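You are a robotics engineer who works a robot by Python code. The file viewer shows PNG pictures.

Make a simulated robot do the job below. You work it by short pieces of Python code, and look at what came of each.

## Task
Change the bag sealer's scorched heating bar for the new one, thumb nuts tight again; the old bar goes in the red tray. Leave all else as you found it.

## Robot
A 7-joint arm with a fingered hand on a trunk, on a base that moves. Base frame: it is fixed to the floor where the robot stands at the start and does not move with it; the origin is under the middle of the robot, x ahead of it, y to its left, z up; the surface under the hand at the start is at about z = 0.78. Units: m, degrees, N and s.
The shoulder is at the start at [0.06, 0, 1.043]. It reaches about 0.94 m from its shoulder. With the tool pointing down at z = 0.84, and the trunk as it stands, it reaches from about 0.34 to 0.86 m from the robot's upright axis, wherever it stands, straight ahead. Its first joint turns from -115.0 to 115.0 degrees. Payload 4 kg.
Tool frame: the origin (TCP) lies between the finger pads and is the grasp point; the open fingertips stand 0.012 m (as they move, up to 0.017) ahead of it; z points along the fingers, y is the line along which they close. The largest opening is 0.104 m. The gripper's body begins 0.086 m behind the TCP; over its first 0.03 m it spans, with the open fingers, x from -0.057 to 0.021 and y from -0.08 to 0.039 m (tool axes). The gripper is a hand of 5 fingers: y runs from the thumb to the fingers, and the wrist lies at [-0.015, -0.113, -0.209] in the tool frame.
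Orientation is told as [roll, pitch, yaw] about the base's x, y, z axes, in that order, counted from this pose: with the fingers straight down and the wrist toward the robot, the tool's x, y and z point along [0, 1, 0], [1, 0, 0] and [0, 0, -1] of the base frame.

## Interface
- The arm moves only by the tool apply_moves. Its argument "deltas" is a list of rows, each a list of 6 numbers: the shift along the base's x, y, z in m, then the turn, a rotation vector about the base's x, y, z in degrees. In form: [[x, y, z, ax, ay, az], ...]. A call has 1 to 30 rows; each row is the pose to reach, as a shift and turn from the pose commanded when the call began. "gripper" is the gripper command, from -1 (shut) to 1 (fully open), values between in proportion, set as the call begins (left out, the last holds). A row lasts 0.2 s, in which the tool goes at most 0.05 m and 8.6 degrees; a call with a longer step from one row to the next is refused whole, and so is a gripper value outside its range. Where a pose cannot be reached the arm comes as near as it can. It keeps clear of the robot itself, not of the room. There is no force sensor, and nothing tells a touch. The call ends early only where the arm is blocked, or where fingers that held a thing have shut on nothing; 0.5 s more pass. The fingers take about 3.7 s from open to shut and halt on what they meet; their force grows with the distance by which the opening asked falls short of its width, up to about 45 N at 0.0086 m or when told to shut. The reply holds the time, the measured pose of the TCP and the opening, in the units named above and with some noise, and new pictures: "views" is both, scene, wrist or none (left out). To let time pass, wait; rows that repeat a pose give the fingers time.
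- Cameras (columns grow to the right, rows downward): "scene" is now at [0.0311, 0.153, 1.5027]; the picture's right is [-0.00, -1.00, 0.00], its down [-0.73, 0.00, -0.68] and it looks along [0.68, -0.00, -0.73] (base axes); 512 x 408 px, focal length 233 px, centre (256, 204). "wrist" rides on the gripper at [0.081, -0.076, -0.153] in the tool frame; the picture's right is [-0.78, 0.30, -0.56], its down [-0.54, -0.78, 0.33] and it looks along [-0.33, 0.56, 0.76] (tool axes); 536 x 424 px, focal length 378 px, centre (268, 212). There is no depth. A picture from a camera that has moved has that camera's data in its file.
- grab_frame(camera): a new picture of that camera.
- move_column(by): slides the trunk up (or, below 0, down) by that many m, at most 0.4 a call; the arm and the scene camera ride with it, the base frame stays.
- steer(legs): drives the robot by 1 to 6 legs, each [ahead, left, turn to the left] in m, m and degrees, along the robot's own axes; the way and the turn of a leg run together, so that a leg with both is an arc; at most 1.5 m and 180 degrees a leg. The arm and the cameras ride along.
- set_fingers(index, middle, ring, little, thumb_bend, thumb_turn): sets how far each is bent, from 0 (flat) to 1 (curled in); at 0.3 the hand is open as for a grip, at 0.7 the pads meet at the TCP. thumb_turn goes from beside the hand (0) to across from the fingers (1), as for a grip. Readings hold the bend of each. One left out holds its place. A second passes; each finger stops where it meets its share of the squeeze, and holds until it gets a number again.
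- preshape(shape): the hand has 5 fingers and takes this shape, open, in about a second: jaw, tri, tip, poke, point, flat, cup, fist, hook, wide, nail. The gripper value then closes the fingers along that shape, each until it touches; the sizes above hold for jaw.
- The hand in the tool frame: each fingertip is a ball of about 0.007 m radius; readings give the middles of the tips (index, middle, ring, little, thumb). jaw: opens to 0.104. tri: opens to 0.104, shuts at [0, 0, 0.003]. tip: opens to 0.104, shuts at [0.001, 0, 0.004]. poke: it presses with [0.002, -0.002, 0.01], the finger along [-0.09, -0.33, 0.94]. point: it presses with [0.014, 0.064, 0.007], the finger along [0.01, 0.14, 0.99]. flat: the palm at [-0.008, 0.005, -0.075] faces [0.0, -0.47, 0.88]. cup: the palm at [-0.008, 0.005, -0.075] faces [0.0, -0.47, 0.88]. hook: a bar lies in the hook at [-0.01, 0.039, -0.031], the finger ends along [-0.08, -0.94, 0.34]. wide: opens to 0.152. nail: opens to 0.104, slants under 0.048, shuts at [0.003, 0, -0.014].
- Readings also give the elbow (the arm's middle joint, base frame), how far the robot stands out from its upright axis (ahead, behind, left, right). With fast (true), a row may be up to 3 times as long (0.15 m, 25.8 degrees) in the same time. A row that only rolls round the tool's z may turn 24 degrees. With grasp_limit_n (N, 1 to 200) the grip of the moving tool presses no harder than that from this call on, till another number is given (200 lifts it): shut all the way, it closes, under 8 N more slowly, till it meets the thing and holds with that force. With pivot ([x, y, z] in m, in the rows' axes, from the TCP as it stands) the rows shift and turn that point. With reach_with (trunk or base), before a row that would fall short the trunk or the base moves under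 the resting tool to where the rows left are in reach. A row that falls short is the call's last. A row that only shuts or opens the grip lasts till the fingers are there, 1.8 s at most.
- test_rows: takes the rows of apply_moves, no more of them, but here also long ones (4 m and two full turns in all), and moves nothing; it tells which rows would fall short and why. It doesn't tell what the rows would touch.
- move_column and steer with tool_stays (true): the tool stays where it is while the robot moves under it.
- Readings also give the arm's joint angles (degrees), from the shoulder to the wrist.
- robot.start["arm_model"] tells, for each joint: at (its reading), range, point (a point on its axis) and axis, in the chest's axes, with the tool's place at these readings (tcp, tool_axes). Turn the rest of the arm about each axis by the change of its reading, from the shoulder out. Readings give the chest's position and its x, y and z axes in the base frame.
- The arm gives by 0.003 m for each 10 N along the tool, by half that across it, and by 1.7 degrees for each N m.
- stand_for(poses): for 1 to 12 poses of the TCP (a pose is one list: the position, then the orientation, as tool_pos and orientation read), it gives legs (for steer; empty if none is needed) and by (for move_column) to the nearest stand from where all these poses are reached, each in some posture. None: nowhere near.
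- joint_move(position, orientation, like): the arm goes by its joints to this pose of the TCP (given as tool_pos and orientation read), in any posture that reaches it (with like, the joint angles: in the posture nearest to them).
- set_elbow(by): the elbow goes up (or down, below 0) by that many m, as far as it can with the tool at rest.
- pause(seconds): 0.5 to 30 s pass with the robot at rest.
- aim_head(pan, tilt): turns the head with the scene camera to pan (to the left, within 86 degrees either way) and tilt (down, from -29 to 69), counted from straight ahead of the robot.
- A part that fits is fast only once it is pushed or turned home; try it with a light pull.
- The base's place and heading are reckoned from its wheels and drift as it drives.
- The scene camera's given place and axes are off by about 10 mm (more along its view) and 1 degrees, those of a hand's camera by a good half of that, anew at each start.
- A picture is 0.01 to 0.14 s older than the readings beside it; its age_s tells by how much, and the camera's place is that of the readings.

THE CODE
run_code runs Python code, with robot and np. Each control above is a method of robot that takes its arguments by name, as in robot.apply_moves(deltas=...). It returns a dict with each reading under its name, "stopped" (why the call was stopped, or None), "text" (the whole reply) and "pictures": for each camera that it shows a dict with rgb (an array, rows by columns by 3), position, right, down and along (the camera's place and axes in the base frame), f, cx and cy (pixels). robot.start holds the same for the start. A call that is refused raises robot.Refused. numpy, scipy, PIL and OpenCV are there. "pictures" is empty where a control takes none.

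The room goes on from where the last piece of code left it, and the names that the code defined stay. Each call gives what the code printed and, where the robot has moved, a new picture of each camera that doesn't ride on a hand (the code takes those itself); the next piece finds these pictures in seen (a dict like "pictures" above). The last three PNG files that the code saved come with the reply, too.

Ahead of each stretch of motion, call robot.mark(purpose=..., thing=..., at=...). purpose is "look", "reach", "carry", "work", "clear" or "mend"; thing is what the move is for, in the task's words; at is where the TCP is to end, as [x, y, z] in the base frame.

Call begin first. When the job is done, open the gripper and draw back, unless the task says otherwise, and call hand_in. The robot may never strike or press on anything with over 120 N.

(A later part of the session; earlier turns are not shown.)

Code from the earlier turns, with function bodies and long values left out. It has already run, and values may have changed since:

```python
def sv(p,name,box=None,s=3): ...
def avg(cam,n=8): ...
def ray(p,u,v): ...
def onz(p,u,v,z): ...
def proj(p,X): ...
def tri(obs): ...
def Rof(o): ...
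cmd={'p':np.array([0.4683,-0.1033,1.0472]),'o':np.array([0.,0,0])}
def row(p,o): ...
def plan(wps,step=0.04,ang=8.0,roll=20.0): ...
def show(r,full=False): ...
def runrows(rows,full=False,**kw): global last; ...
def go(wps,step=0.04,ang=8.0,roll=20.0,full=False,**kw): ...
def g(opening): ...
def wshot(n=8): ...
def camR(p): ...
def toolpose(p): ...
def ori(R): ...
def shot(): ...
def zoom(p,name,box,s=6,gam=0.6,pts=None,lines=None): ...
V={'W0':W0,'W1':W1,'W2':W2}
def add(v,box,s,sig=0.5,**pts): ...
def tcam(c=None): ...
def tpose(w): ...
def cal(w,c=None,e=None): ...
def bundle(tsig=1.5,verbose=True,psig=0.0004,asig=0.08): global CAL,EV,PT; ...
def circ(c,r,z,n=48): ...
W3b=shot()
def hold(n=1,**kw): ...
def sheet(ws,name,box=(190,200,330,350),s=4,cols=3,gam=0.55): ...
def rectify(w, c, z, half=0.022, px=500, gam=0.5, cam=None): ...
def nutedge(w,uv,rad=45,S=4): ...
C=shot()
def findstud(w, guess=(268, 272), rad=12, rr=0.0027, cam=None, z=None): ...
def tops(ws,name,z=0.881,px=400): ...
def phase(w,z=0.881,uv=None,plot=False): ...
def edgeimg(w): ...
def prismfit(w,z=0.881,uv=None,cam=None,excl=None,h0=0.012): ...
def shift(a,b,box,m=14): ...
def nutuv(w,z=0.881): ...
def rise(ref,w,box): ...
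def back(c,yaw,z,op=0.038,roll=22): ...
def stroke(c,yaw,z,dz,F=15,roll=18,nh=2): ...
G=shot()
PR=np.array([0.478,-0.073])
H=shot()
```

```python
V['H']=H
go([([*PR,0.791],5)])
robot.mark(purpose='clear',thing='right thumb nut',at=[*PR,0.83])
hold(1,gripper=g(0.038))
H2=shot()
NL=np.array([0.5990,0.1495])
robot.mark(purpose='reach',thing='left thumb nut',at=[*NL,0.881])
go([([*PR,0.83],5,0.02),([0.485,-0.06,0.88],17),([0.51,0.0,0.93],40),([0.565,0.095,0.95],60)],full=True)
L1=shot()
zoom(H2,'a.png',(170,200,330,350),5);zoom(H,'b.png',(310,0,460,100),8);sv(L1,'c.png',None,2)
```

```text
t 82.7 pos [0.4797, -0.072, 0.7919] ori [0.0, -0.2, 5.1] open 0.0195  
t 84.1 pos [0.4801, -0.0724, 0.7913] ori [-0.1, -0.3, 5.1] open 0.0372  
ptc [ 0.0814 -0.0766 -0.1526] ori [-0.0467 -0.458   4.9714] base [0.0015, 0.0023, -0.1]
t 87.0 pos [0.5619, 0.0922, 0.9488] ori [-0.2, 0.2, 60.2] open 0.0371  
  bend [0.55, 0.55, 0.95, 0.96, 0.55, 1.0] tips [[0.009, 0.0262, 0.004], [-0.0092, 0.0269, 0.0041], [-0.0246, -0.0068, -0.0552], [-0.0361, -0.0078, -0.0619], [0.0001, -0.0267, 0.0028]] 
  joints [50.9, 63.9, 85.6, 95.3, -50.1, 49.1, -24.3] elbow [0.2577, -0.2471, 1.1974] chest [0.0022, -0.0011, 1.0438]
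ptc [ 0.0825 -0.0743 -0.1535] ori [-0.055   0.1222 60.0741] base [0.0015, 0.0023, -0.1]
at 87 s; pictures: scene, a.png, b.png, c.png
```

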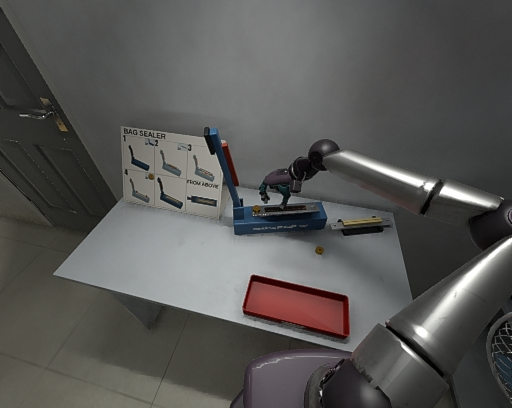

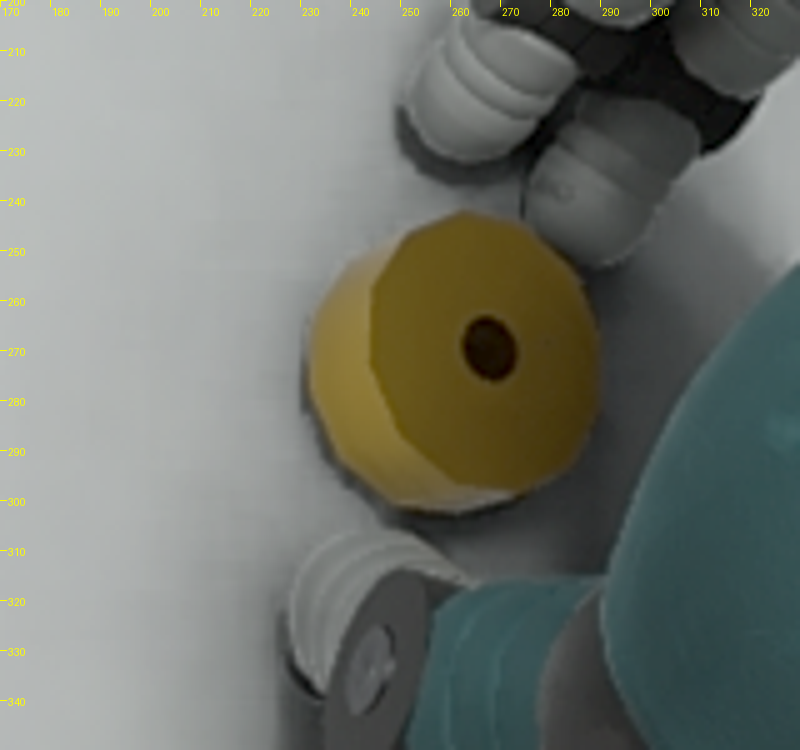

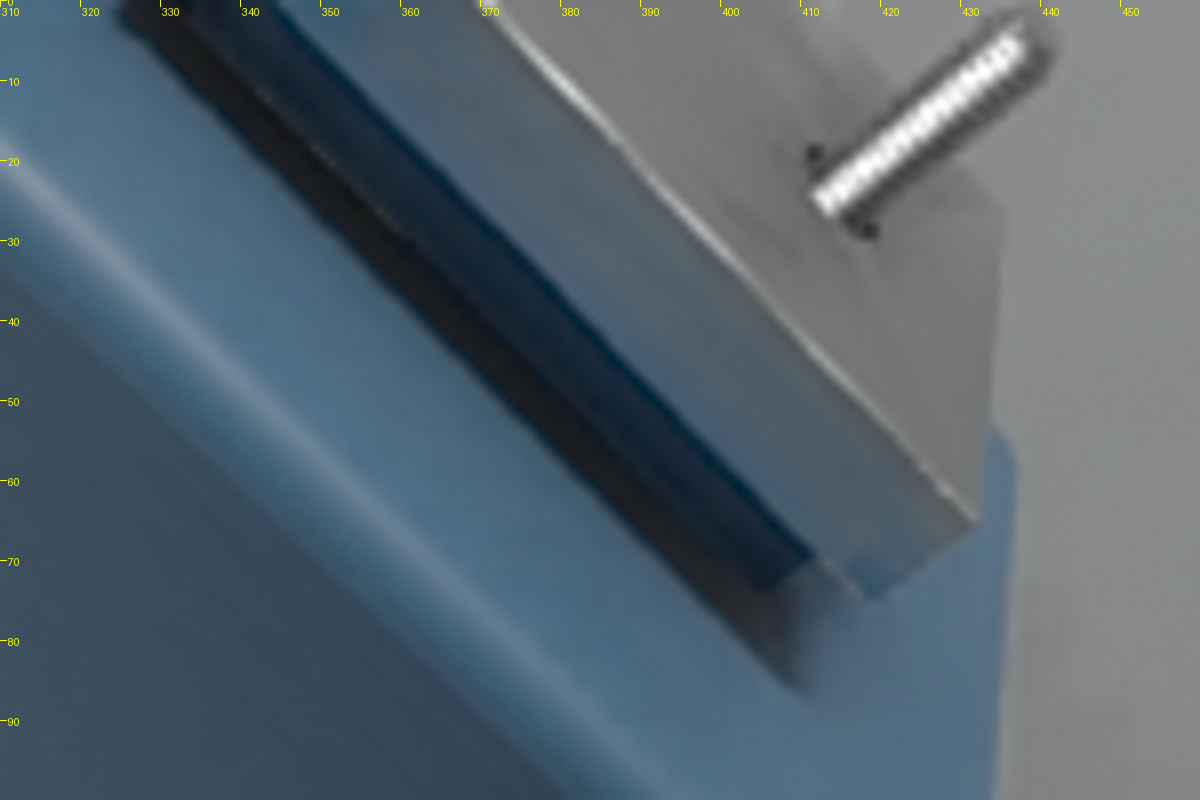

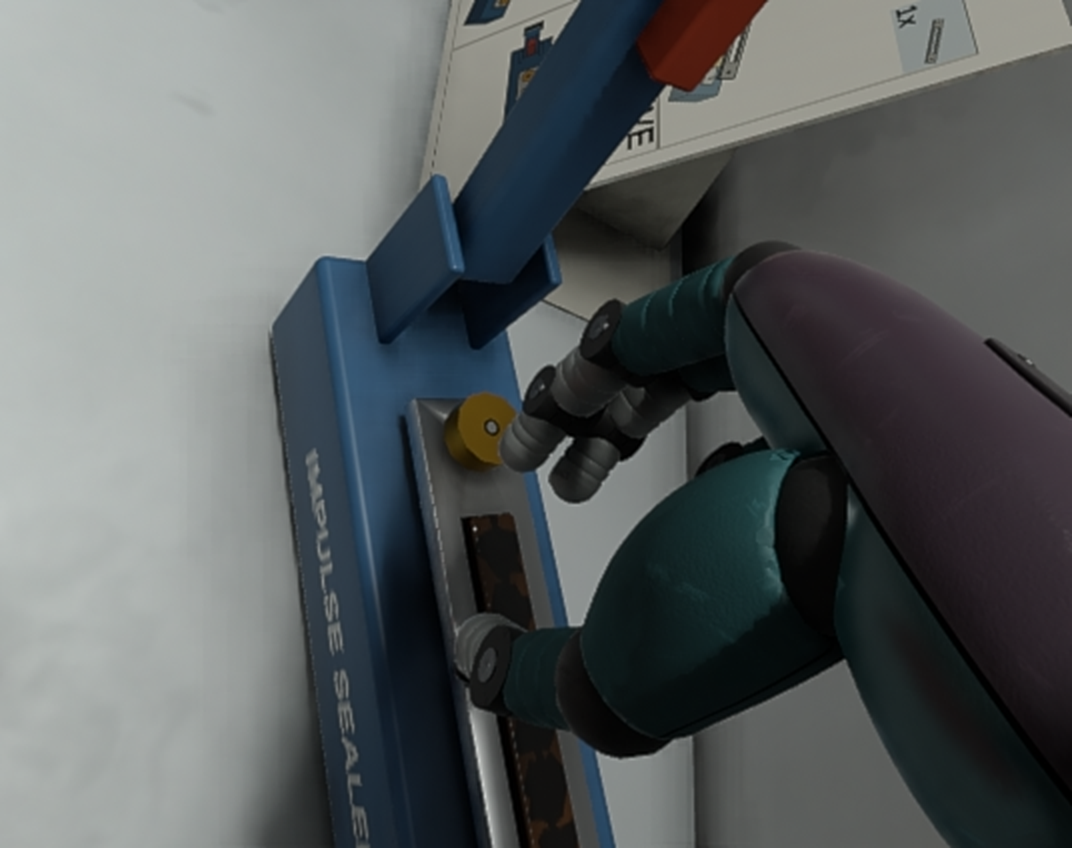

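```python
V['L1']=L1
add('H',(310,0),8,0.4,studR=(1026,33));add('H',(310,0),8,oFR=(980,523),oBR=(1008,208),holeR=(843,192))
add('G',(170,200),6,holeR=(319,538))
zoom(L1,'a.png',(170,70,300,270),5)
zoom(L1,'b.png',(220,0,500,100),5)
S2=avg('scene',8);zoom(S2,'c.png',(195,115,345,240),8)
```

```text
at 87 s; pictures: a.png, b.png, c.png
```

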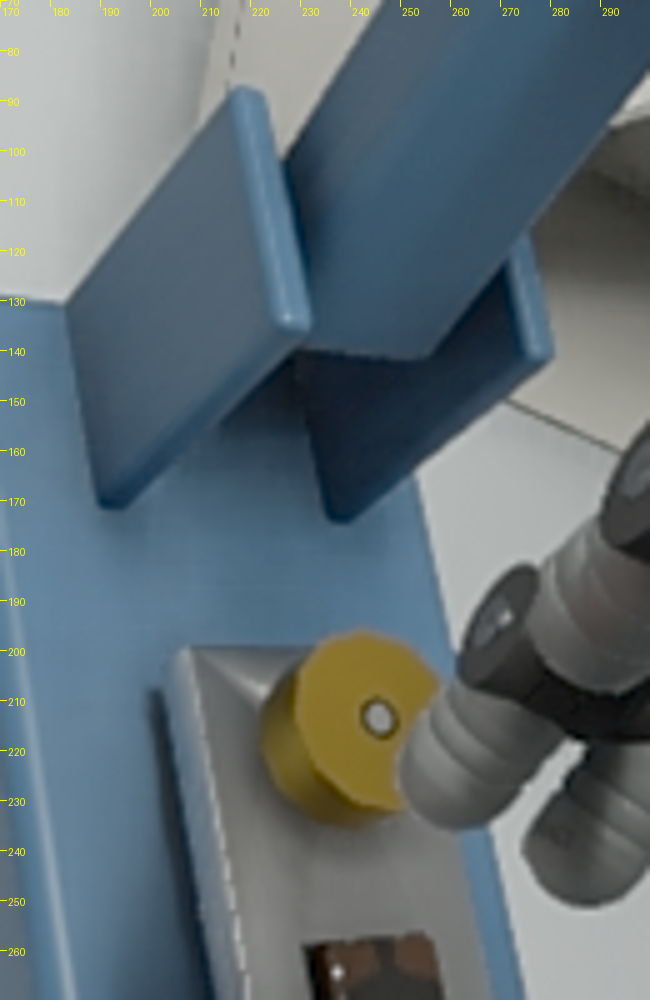

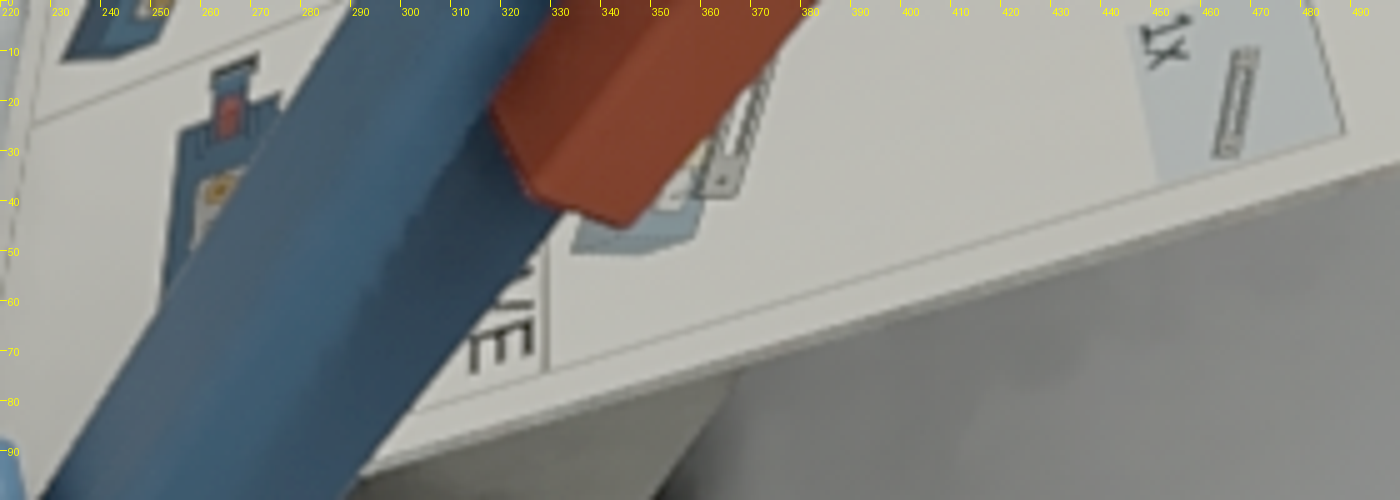

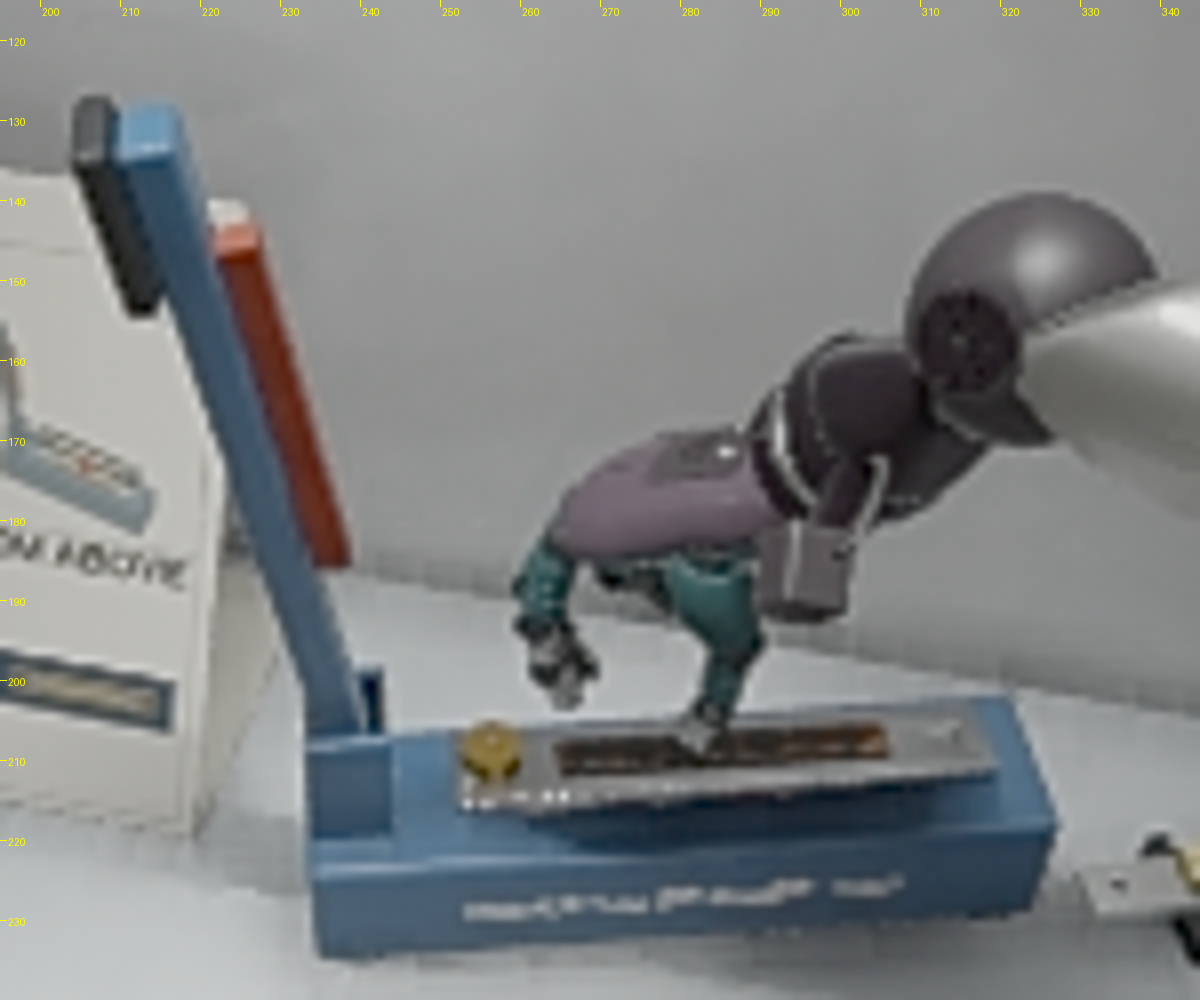

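```python
add('L1',(170,70),5,0.25,studL=(379,717));add('L1',(170,70),5,oFL=(185,647));add('G',(230,0),10,0.7,oFL=(287,255))
add('L1',(170,70),5,1.0,chF=(110,510));add('G',(230,0),10,1.0,chF=(243,178))
bundle(1.0,psig=0.0008,asig=0.1)
sL,sR=PT['studL'],PT['studR'];U=(sL-sR)*[1,1,0];print('span',np.linalg.norm(U));U/=np.linalg.norm(U);Vn=np.array([U[1],-U[0],0]);print('yaw',np.degrees(np.arctan2(Vn[1],Vn[0])))
def loc(X): d=X-sL; return np.array([d@U,d@Vn,X[2]])
def onv(k,u,v,off):
    o,d=ray(k,u,v); return o+d*((sL-o)@Vn+off)/(d@Vn)
k=cal(L1,e=EV['L1'])
print('cheek foot',loc(PT['chF']),loc(onz(k,170+342/5,70+523/5,PT['chF'][2])))
vf=loc(PT['chF'])[1]
print('cheek top',loc(onv(k,170+293/5,70+326/5,vf)),loc(onv(k,170+540/5,70+358/5,-vf)))
print('pad',loc(onv(k,220+537/5,201/5,-0.008)),loc(onv(k,220+630/5,228/5,0.008)),loc(onv(k,220+490/5,105/5,-0.008)))
print('arm',loc(onv(k,170+425/5,70+358/5,0.015)),loc(onv(k,220+565/5,210/5,0.015)))
kH=cal(H,e=EV['H'])
vF=loc(PT['oFR'])[1]
print('frame bottom',loc(onv(kH,310+868/8,601/8,vF)),'bar bottom',loc(onv(kH,310+765/8,592/8,-0.014)))
# index finger joints in the tool frame
kt=tcam()
for nm,(u,v) in dict(dip=(271,196),dipout=(272,184),pip=(300,164),pipout=(305,151),mcp=(380,125)).items():
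    o,d=ray(kt,u,v);print(nm,o+d*(0.018-o[0])/d[0])
for nm,(u,v) in dict(tip=(244,334),out=(240,356),mp=(310,378)).items():
    o,d=ray(kt,u,v);print('thumb',nm,o+d*(0.008-o[0])/d[0])
```

```text
cal mm [-4.6215 -2.1242  1.8933] +- [0.81   0.8699 0.8675] deg [-0.1589  0.1081  0.2722] +- [0.2056 0.1933 0.1799] cost 21.04250782279401 49
chF [0.5755 0.1964 0.8485] [1.4 2.  2.2]
h1 [ 0.5825 -0.1427  0.8045] [0.6 0.5 1.2]
holeR [ 0.618  -0.0595  0.8677] [0.5 0.4 0.7]
nBL [ 0.5934 -0.1264  0.8061] [0.7 0.5 2.3]
nFL [ 0.567  -0.1298  0.8034] [0.5 0.5 1.6]
nrL [ 0.5853 -0.1723  0.8203] [0.8 1.  1.9]
oBR [ 0.6406 -0.0743  0.8674] [0.4 0.4 0.7]
oFL [0.5784 0.1673 0.8643] [1.1 1.4 1.7]
oFR [ 0.599  -0.0779  0.8673] [0.4 0.4 0.7]
orBR [ 0.6252 -0.0289  0.8698] [0.4 0.5 0.9]
orFR [ 0.6069 -0.0301  0.8714] [0.4 0.4 0.9]
restBL [ 0.6198 -0.1683  0.7807] [0.7 1.4 2.4]
restFL [ 0.5522 -0.1765  0.7805] [0.9 1.1 2.2]
studL [0.6005 0.1523 0.8801] [1.  1.2 1.4]
studR [ 0.6184 -0.0595  0.8819] [0.3 0.4 0.7]
tips [-0.1548 -0.3378 -0.7274  0.3158  0.0845  0.4627  0.1463 -1.4917]
{'C': array([ 0.5, -0.7,  0.5]), 'G': array([ 0.1,  1. , -0.6]), 'H': array([-0.5, -0.9,  0.5]), 'L1': array([ 0.1,  0.1, -0. ]), 'W0': array([-0.5, -0.1, -0.2]), 'W1': array([ 0.5,  0.2, -0.2]), 'W2': array([ 0.1,  0.8, -0.1]), 'W3': array([-0.5, -0.2,  0.3]), 'W3b': array([ 0.2, -0.2, -0.2])}
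span 0.21250777342824045
yaw 4.825436096355133
cheek foot [ 0.0461 -0.0212  0.8485] [0.0462 0.0219 0.8485]
cheek top [ 0.0459 -0.0212  0.909 ] [0.0462 0.0212 0.9087]
pad [ 0.0556 -0.008   0.9968] [0.0578 0.008  0.996 ] [ 0.0701 -0.008   0.9945]
arm [0.0555 0.015  0.8897] [0.0725 0.015  0.9836]
frame bottom [-0.2291 -0.0209  0.859 ] bar bottom [-0.2271 -0.014   0.8514]
dip [ 0.018   0.0292 -0.0155]
dipout [ 0.018   0.0392 -0.0112]
pip [ 0.018   0.0399 -0.0337]
pipout [ 0.018   0.0482 -0.0342]
mcp [ 0.018   0.0295 -0.0826]
thumb tip [ 0.008  -0.0359 -0.0162]
thumb out [ 0.008  -0.0448 -0.0189]
thumb mp [ 0.008  -0.0527 -0.0628]
at 87 s; pictures: none, as the robot has not moved
```

```python
print(onz(cal(L1,e=EV['L1']),245.8,213.4,0.8819))
NL=np.array([0.5995,0.150]);TI=-5
def O(y): return [0,TI,y]
print(robot.test_rows(deltas=[row([*NL,0.881],O(y)) for y in (-8,30,60,90,120)])['text'][:200])
robot.mark(purpose='reach',thing='left thumb nut',at=[*NL,0.880])
go([([0.590,0.128,0.928],O(8)),([*NL,0.905],O(-5),0.015)],full=True,gripper=g(0.036))
L2=shot()
sv(L2,'a.png',None,2);zoom(L2,'b.png',(170,200,330,350),6)
S3=avg('scene',8);zoom(S3,'c.png',(195,115,345,240),8)
```

```text
[0.5994 0.1516 0.8819]
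every row is in reach
fingertips at the last pose, as now bent (base frame): [[0.579, 0.169, 0.879], [0.594, 0.179, 0.879], [0.627, 0.153, 0.935], [0.637, 0.157, 0.942], [0.613, 0.128, 0.876]]
t 90.2 pos [0.5996, 0.1491, 0.9056] ori [0.0, -5.1, -4.8] open 0.0357  
  bend [0.56, 0.55, 0.95, 0.96, 0.56, 1.0] tips [[0.0085, 0.0252, 0.0033], [-0.0086, 0.0259, 0.0043], [-0.0246, -0.0068, -0.0552], [-0.0361, -0.0078, -0.0619], [0.0004, -0.0259, 0.0032]] 
  joints [5.2, 34.2, 32.1, 103.1, -85.1, 30.9, 92.5] elbow [0.2546, -0.0146, 1.3314] chest [0.0031, -0.0003, 1.0437]
ptc [ 0.0834 -0.077  -0.1519] ori [ 0.1116 -4.9966 -4.9181] base [0.0015, 0.0023, -0.1]
at 90 s; pictures: scene, a.png, b.png, c.png
```

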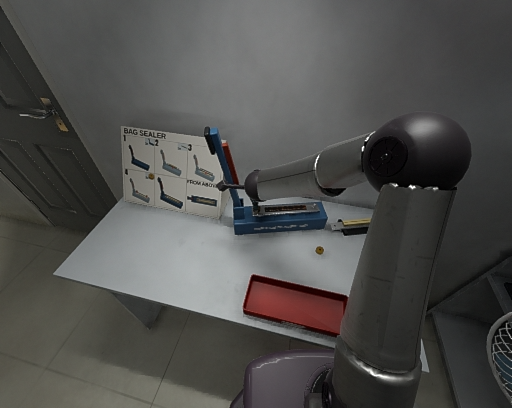

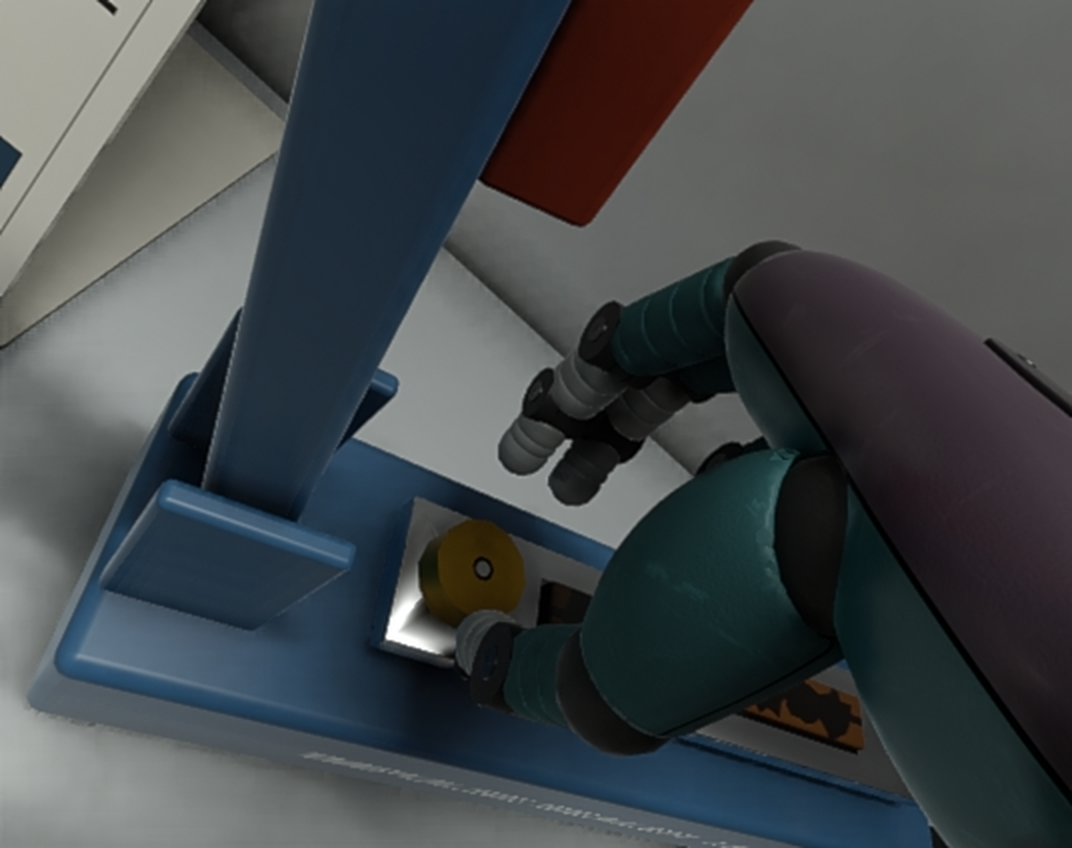

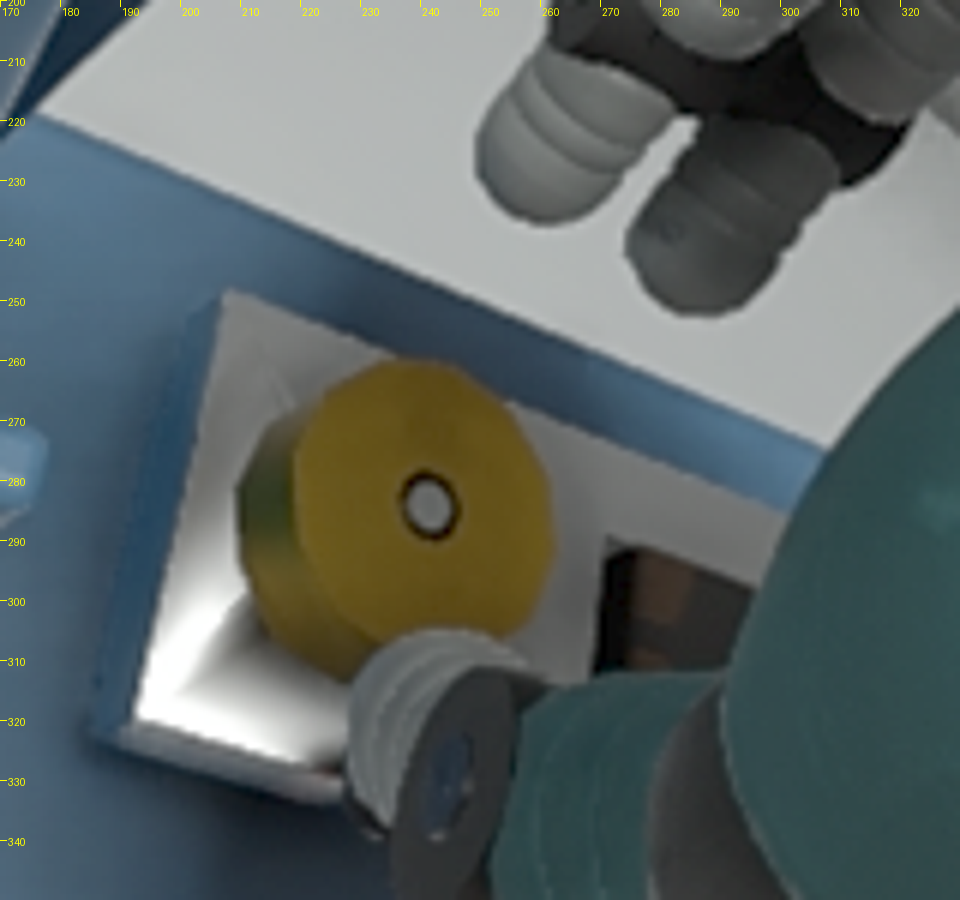

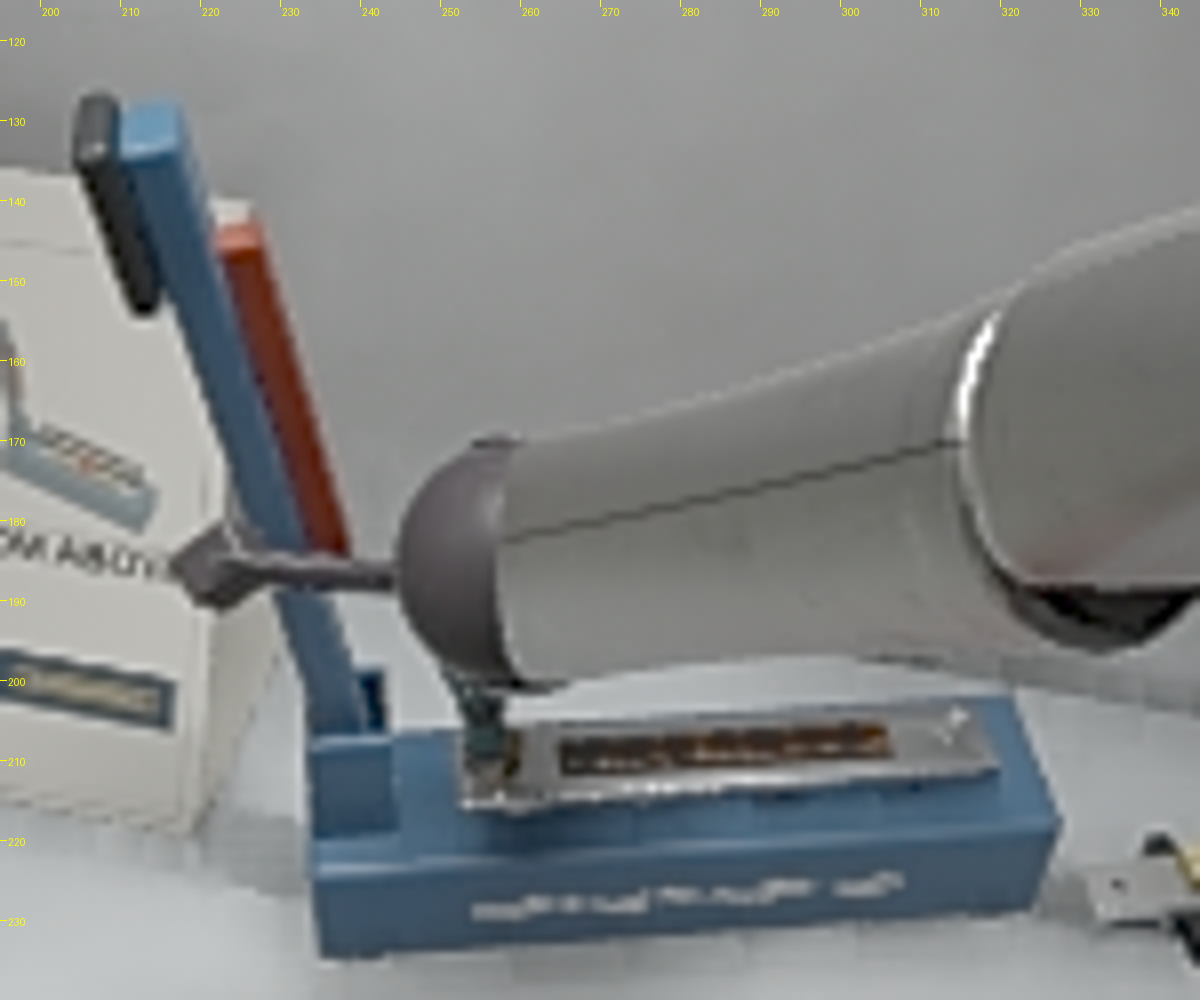

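```python
V['L2']=L2
add('L2',(170,200),6,0.25,studL=(431,506));add('L2',(170,200),6,oFL=(132,718))
add('L2',(0,0),2,1.0,orFR=(863,750))
bundle(1.0,psig=0.0008,asig=0.1,verbose=False)
print(PT['studL'],PT['studR'],np.linalg.norm(PT['studL']-PT['studR']),onz(cal(L2,e=EV['L2']),170+431/6,200+506/6,PT['studR'][2]),EV['L2'],tpose(L2)[0])
print(prismfit(L2,uv=(170+431/6,200+506/6))[0])
```

```text
cal mm [-3.8845 -3.3182  1.7269] +- [0.6654 0.7315 0.8112] deg [-0.0392  0.3182  0.1398] +- [0.1833 0.1682 0.1527] cost 24.498420974312836 52
[0.5994 0.1507 0.8824] [ 0.6184 -0.0592  0.8819] 0.21078788076576588 [0.5998 0.1504 0.8819] [-0.0001  0.0001  0.0002 -0.0008 -0.0001  0.0006] [0.5989 0.1516 0.9048]
{'c': array([0.6   , 0.1501, 0.881 ]), 'off': array([-0.17,  0.14]), 'r': np.float64(14.19), 'h': np.float64(10.6), 'ph': np.float64(3.4), 'alt': [(np.float64(-0.482), np.float64(3.4)), (np.float64(-0.482), np.float64(3.6)), (np.float64(-0.443), np.float64(23.5))]}
at 90 s; pictures: none, as the robot has not moved
```

```python
NL=np.array([0.5998,0.1498])
go([([*NL,0.8802],O(-14),0.01)],ang=8.4)
L3=shot()
robot.mark(purpose='work',thing='left thumb nut',at=[*NL,0.8802])
runrows([(cmd['p'].copy(),cmd['o'].copy())]+plan([([*NL,0.8802],O(56))],ang=8.4),gripper=-1,grasp_limit_n=20,full=True)
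L4=shot()
for w in (L3,L4): print(findstud(w),prismfit(w)[0])
sv(L4,'a.png',None,2);sheet([L3,L4],'b.png',box=(200,220,310,340),s=6,cols=2,gam=0.5)
S3=avg('scene',8);zoom(S3,'c.png',(215,160,295,230),12)
```

```text
t 91.3 pos [0.5986, 0.1488, 0.88] ori [0.1, -4.8, -13.7] open 0.0357  
ptc [ 0.0823 -0.0762 -0.1519] ori [  0.0184  -4.8635 -13.8594] base [0.0015, 0.0023, -0.1]
t 94.7 pos [0.5947, 0.1546, 0.8779] ori [0.3, -5.0, 56.3] open 0.0149  
  bend [0.71, 0.64, 1.0, 1.0, 0.65, 0.97] tips [[0.0082, 0.0074, 0.0014], [-0.0098, 0.0159, 0.0046], [-0.0249, -0.0042, -0.0658], [-0.0369, -0.0058, -0.0702], [0.0106, -0.0096, 0.0007]] 
  joints [40.9, 68.9, 75.4, 93.9, -58.1, 33.8, -15.6] elbow [0.3082, -0.2122, 1.1695] chest [0.0008, 0.0014, 1.0438]
ptc [ 0.083  -0.0743 -0.1536] ori [ 0.3665 -5.0468 56.3486] base [0.0014, 0.0023, -0.1]
[268.25 269.5 ] {'c': array([0.6002, 0.1493, 0.881 ]), 'off': array([0.12, 0.08]), 'r': np.float64(14.24), 'h': np.float64(10.7), 'ph': np.float64(3.6), 'alt': [(np.float64(-0.514), np.float64(3.6)), (np.float64(-0.514), np.float64(3.6)), (np.float64(-0.514), np.float64(4.0))]}
[279.25 279.75] {'c': array([0.6005, 0.1525, 0.881 ]), 'off': array([0.15, 0.17]), 'r': np.float64(13.93), 'h': np.float64(12.4), 'ph': np.float64(9.2), 'alt': [(np.float64(-0.36), np.float64(9.2)), (np.float64(-0.36), np.float64(2.6)), (np.float64(-0.357), np.float64(15.3))]}
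at 95 s; pictures: scene, a.png, b.png, c.png
```

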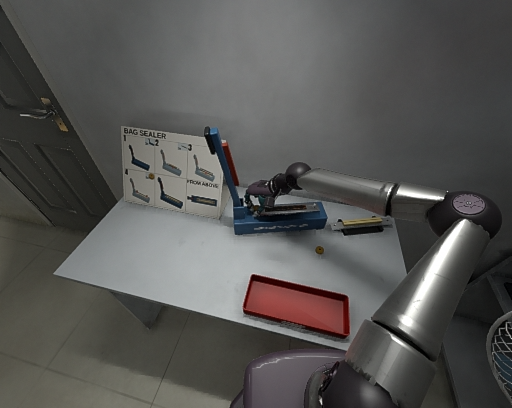

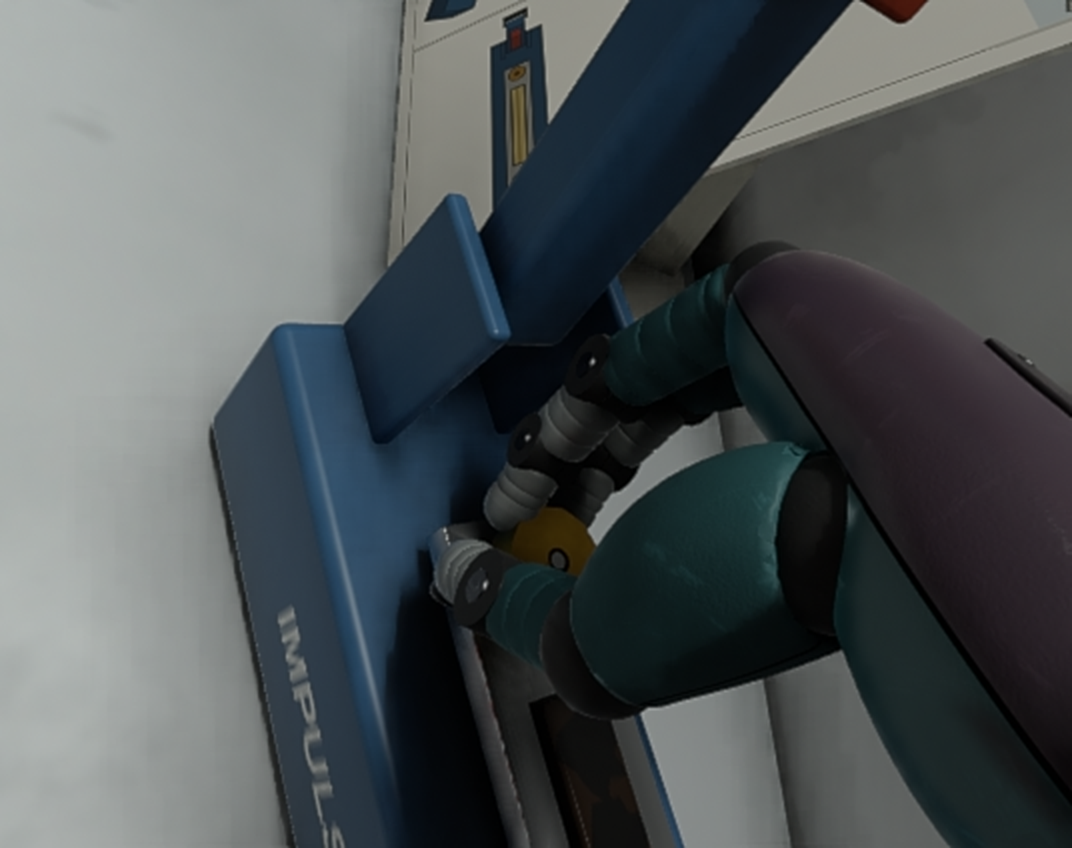

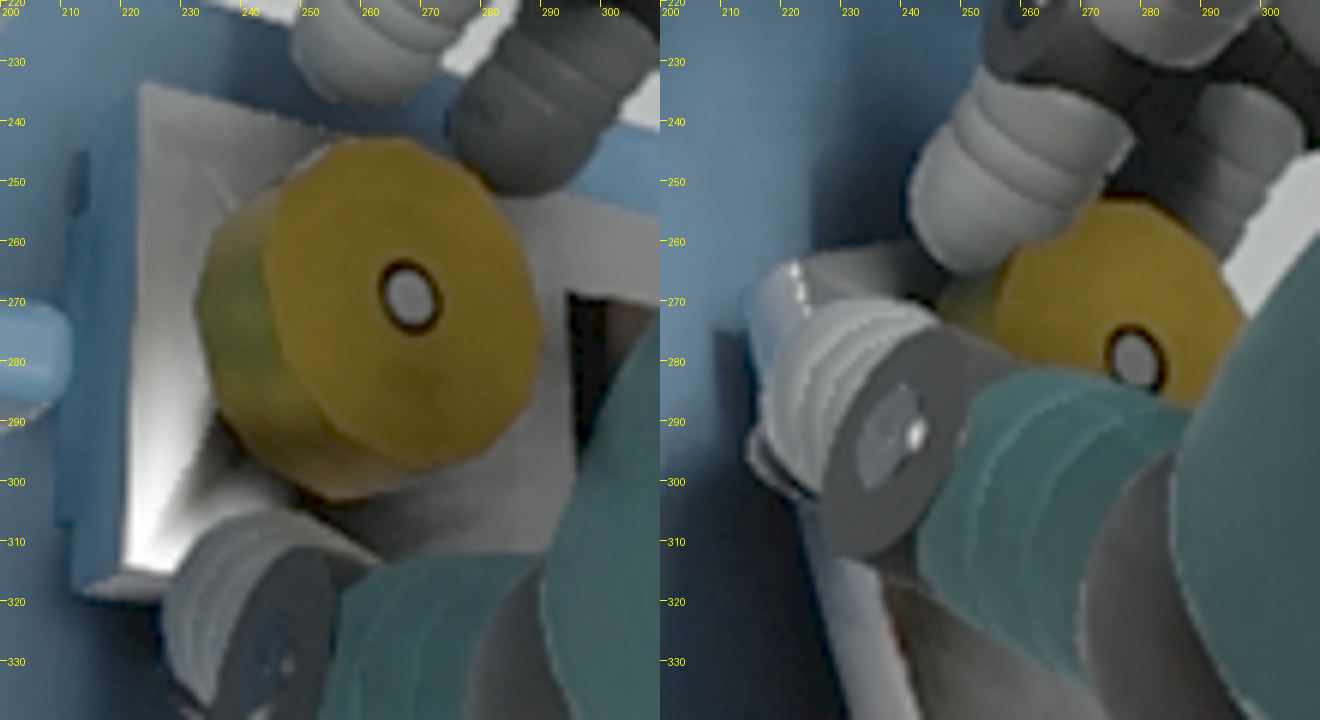

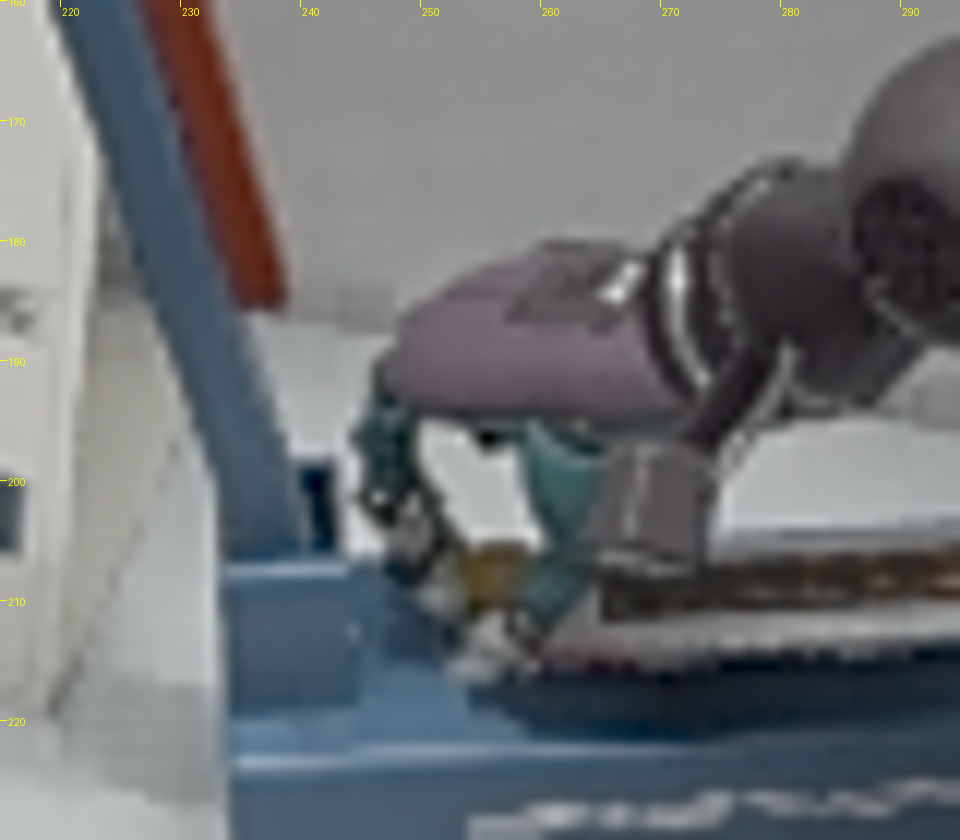

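```python
robot.mark(purpose='mend',thing='left thumb nut',at=[*NL,0.881])
runrows([(cmd['p'].copy(),cmd['o'].copy())]+plan([([*NL,0.883],O(40)),([*NL,0.881],[0,0,-10])],ang=8.4),gripper=g(0.037),full=True)
L5=shot()
for w in (L3,L5): print(findstud(w),prismfit(w)[0])
sheet([L3,L5],'b.png',box=(200,220,310,340),s=6,cols=2,gam=0.5)
S4=avg('scene',8)
for b in ((232,218,260,238),(300,200,330,232),(335,215,385,238),(130,140,200,205)): print(b,shift(S2,S4,b,4))
```

```text
t 97.7 pos [0.6003, 0.1513, 0.8816] ori [0.1, -0.1, -10.0] open 0.0379  
  bend [0.56, 0.56, 0.95, 0.96, 0.55, 1.0] tips [[0.008, 0.0246, 0.0044], [-0.0083, 0.0255, 0.0033], [-0.0255, -0.0075, -0.0563], [-0.0362, -0.0091, -0.0614], [0.0004, -0.027, 0.0026]] 
  joints [1.8, 37.6, 29.2, 99.2, -76.1, 33.9, 89.0] elbow [0.2735, -0.0075, 1.3203] chest [0.0019, 0.0024, 1.0422]
ptc [ 0.0818 -0.0777 -0.1525] ori [  0.1785  -0.1886 -10.2129] base [0.0015, 0.0023, -0.1]
[268.25 269.5 ] {'c': array([0.6002, 0.1493, 0.881 ]), 'off': array([0.12, 0.08]), 'r': np.float64(14.24), 'h': np.float64(10.7), 'ph': np.float64(3.6), 'alt': [(np.float64(-0.514), np.float64(3.6)), (np.float64(-0.514), np.float64(3.6)), (np.float64(-0.514), np.float64(4.0))]}
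[269.25 272.75] {'c': array([0.5999, 0.1493, 0.881 ]), 'off': array([ 0.09, -0.14]), 'r': np.float64(14.18), 'h': np.float64(11.0), 'ph': np.float64(28.6), 'alt': [(np.float64(-0.571), np.float64(28.6)), (np.float64(-0.57), np.float64(0.6)), (np.float64(-0.57), np.float64(0.6))]}
(232, 218, 260, 238) (array([0.25, 0.  ]), 0.8313215970993042)
(300, 200, 330, 232) (array([ 0.5, -0.5]), 0.8674128651618958)
(335, 215, 385, 238) (array([ 0.  , -0.25]), 0.5712957382202148)
(130, 140, 200, 205) (array([ 0.25, -0.25]), 0.9872519373893738)
at 98 s; pictures: scene, b.png
```

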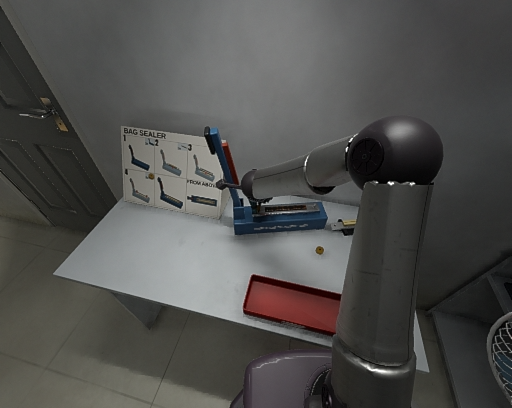

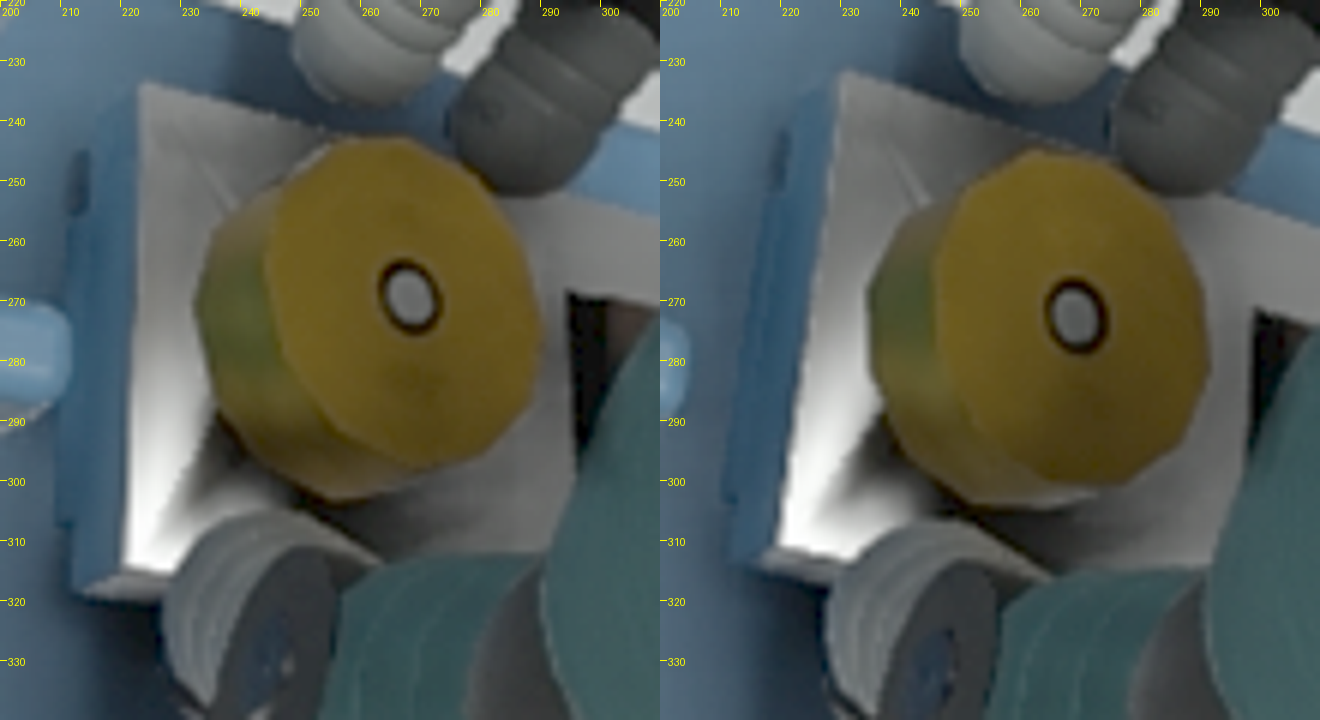

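```python
robot.mark(purpose='work',thing='left thumb nut',at=[*NL,0.8795])
def off(y,dx,dy=0): 
    a=np.radians(y); return np.array([-np.sin(a)*dx+np.cos(a)*dy,np.cos(a)*dx+np.sin(a)*dy])
go([([*(NL+off(-10,-0.001)),0.8793],-10)]*5,gripper=-1,grasp_limit_n=25,full=True)
L6=shot()
go([([*(NL+off(28,-0.001)),0.8793],28)],ang=8,full=True)
L7=shot()
for w in (L6,L7): print(findstud(w),prismfit(w)[0])
sheet([L6,L7],'b.png',box=(200,220,310,340),s=6,cols=2,gam=0.5)
```

```text
t 99.2 pos [0.5992, 0.1499, 0.8793] ori [0.1, -0.1, -10.0] open 0.0172  
  bend [0.63, 0.65, 0.99, 1.0, 0.62, 1.0] tips [[0.0092, 0.0152, 0.0038], [-0.0109, 0.0148, 0.0027], [-0.0256, -0.0066, -0.061], [-0.0362, -0.0075, -0.0674], [-0.0002, -0.0188, 0.0028]] 
  joints [1.8, 37.7, 28.9, 99.6, -76.6, 33.6, 89.3] elbow [0.2735, -0.0075, 1.3203] chest [0.002, 0.0023, 1.0422]
ptc [ 0.0817 -0.0771 -0.1529] ori [ 0.0855 -0.1026 -9.9254] base [0.0015, 0.0023, -0.1]
t 100.7 pos [0.6008, 0.1487, 0.8791] ori [-0.2, 0.1, 28.0] open 0.0159  
  bend [0.63, 0.65, 1.0, 1.0, 0.62, 1.0] tips [[0.0088, 0.0162, 0.004], [-0.0087, 0.014, 0.0027], [-0.0249, -0.004, -0.0657], [-0.0366, -0.0059, -0.0714], [0.0013, -0.0183, 0.0024]] 
  joints [25.7, 46.1, 50.7, 98.9, -65.3, 21.4, 32.4] elbow [0.2867, -0.1116, 1.2821] chest [0.0028, 0.0009, 1.0433]
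ptc [ 0.0818 -0.0779 -0.1529] ori [ 0.0016 -0.0109 27.753 ] base [0.0015, 0.0023, -0.1]
[269.75 270.  ] {'c': array([0.6002, 0.1489, 0.881 ]), 'off': array([ 0.37, -0.08]), 'r': np.float64(14.15), 'h': np.float64(11.1), 'ph': np.float64(28.9), 'alt': [(np.float64(-0.525), np.float64(28.9)), (np.float64(-0.523), np.float64(29.0)), (np.float64(-0.521), np.float64(25.7))]}
[266.75 270.5 ] {'c': array([0.5998, 0.1492, 0.881 ]), 'off': array([0.43, 0.28]), 'r': np.float64(14.07), 'h': np.float64(11.1), 'ph': np.float64(2.1), 'alt': [(np.float64(-0.481), np.float64(2.1)), (np.float64(-0.481), np.float64(2.1)), (np.float64(-0.443), np.float64(14.7))]}
at 101 s; pictures: scene, b.png
```

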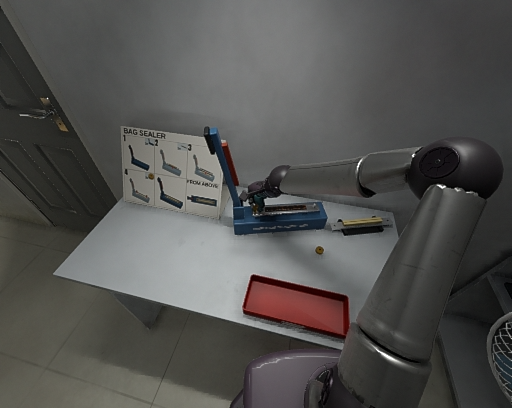

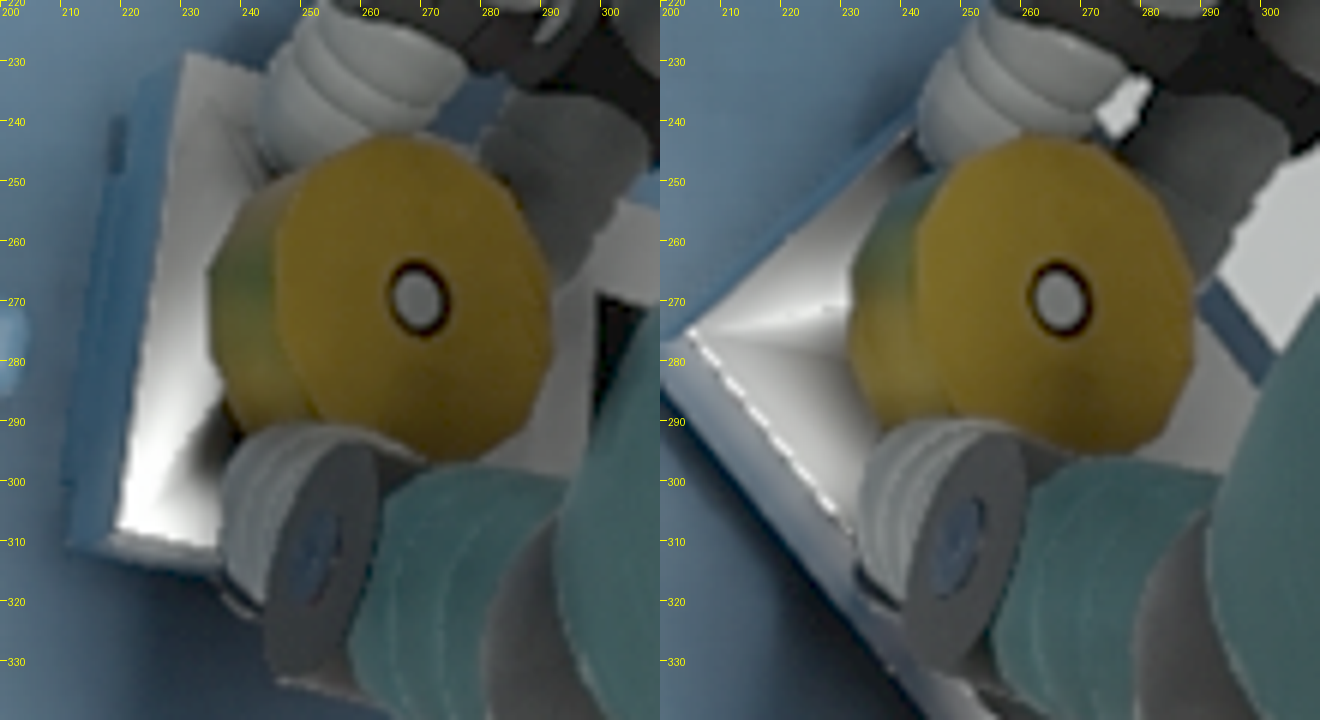

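```python
go([([*NL,0.8795],36),([*NL,0.8795],84)],roll=14,full=True,grasp_limit_n=15)
L8=shot()
print(findstud(L8),prismfit(L8)[0])
sv(L8,'a.png',None,2)
S3=avg('scene',8);zoom(S3,'c.png',(215,160,295,230),12)
```

```text
t 102.3 pos [0.6011, 0.1474, 0.8802] ori [0.0, -1.1, 83.3] open 0.0165  
  bend [0.61, 0.64, 1.0, 1.0, 0.62, 1.0] tips [[0.0077, 0.0176, 0.0051], [-0.0105, 0.0141, 0.004], [-0.0249, -0.004, -0.0657], [-0.0366, -0.0059, -0.0714], [0.0014, -0.0169, 0.0026]] 
  joints [35.8, 78.1, 83.0, 78.3, -48.0, 58.9, -51.2] elbow [0.3382, -0.2036, 1.1144] chest [0.0023, -0.001, 1.0423]
ptc [ 0.0815 -0.0749 -0.1513] ori [ 0.1932 -1.0652 83.2377] base [0.0016, 0.0023, -0.1]
[265.5 267. ] {'c': array([0.5996, 0.151 , 0.881 ]), 'off': array([0.25, 0.43]), 'r': np.float64(14.03), 'h': np.float64(11.3), 'ph': np.float64(26.5), 'alt': [(np.float64(-0.452), np.float64(26.5)), (np.float64(-0.445), np.float64(22.6)), (np.float64(-0.445), np.float64(22.6))]}
at 102 s; pictures: scene, a.png, c.png
```

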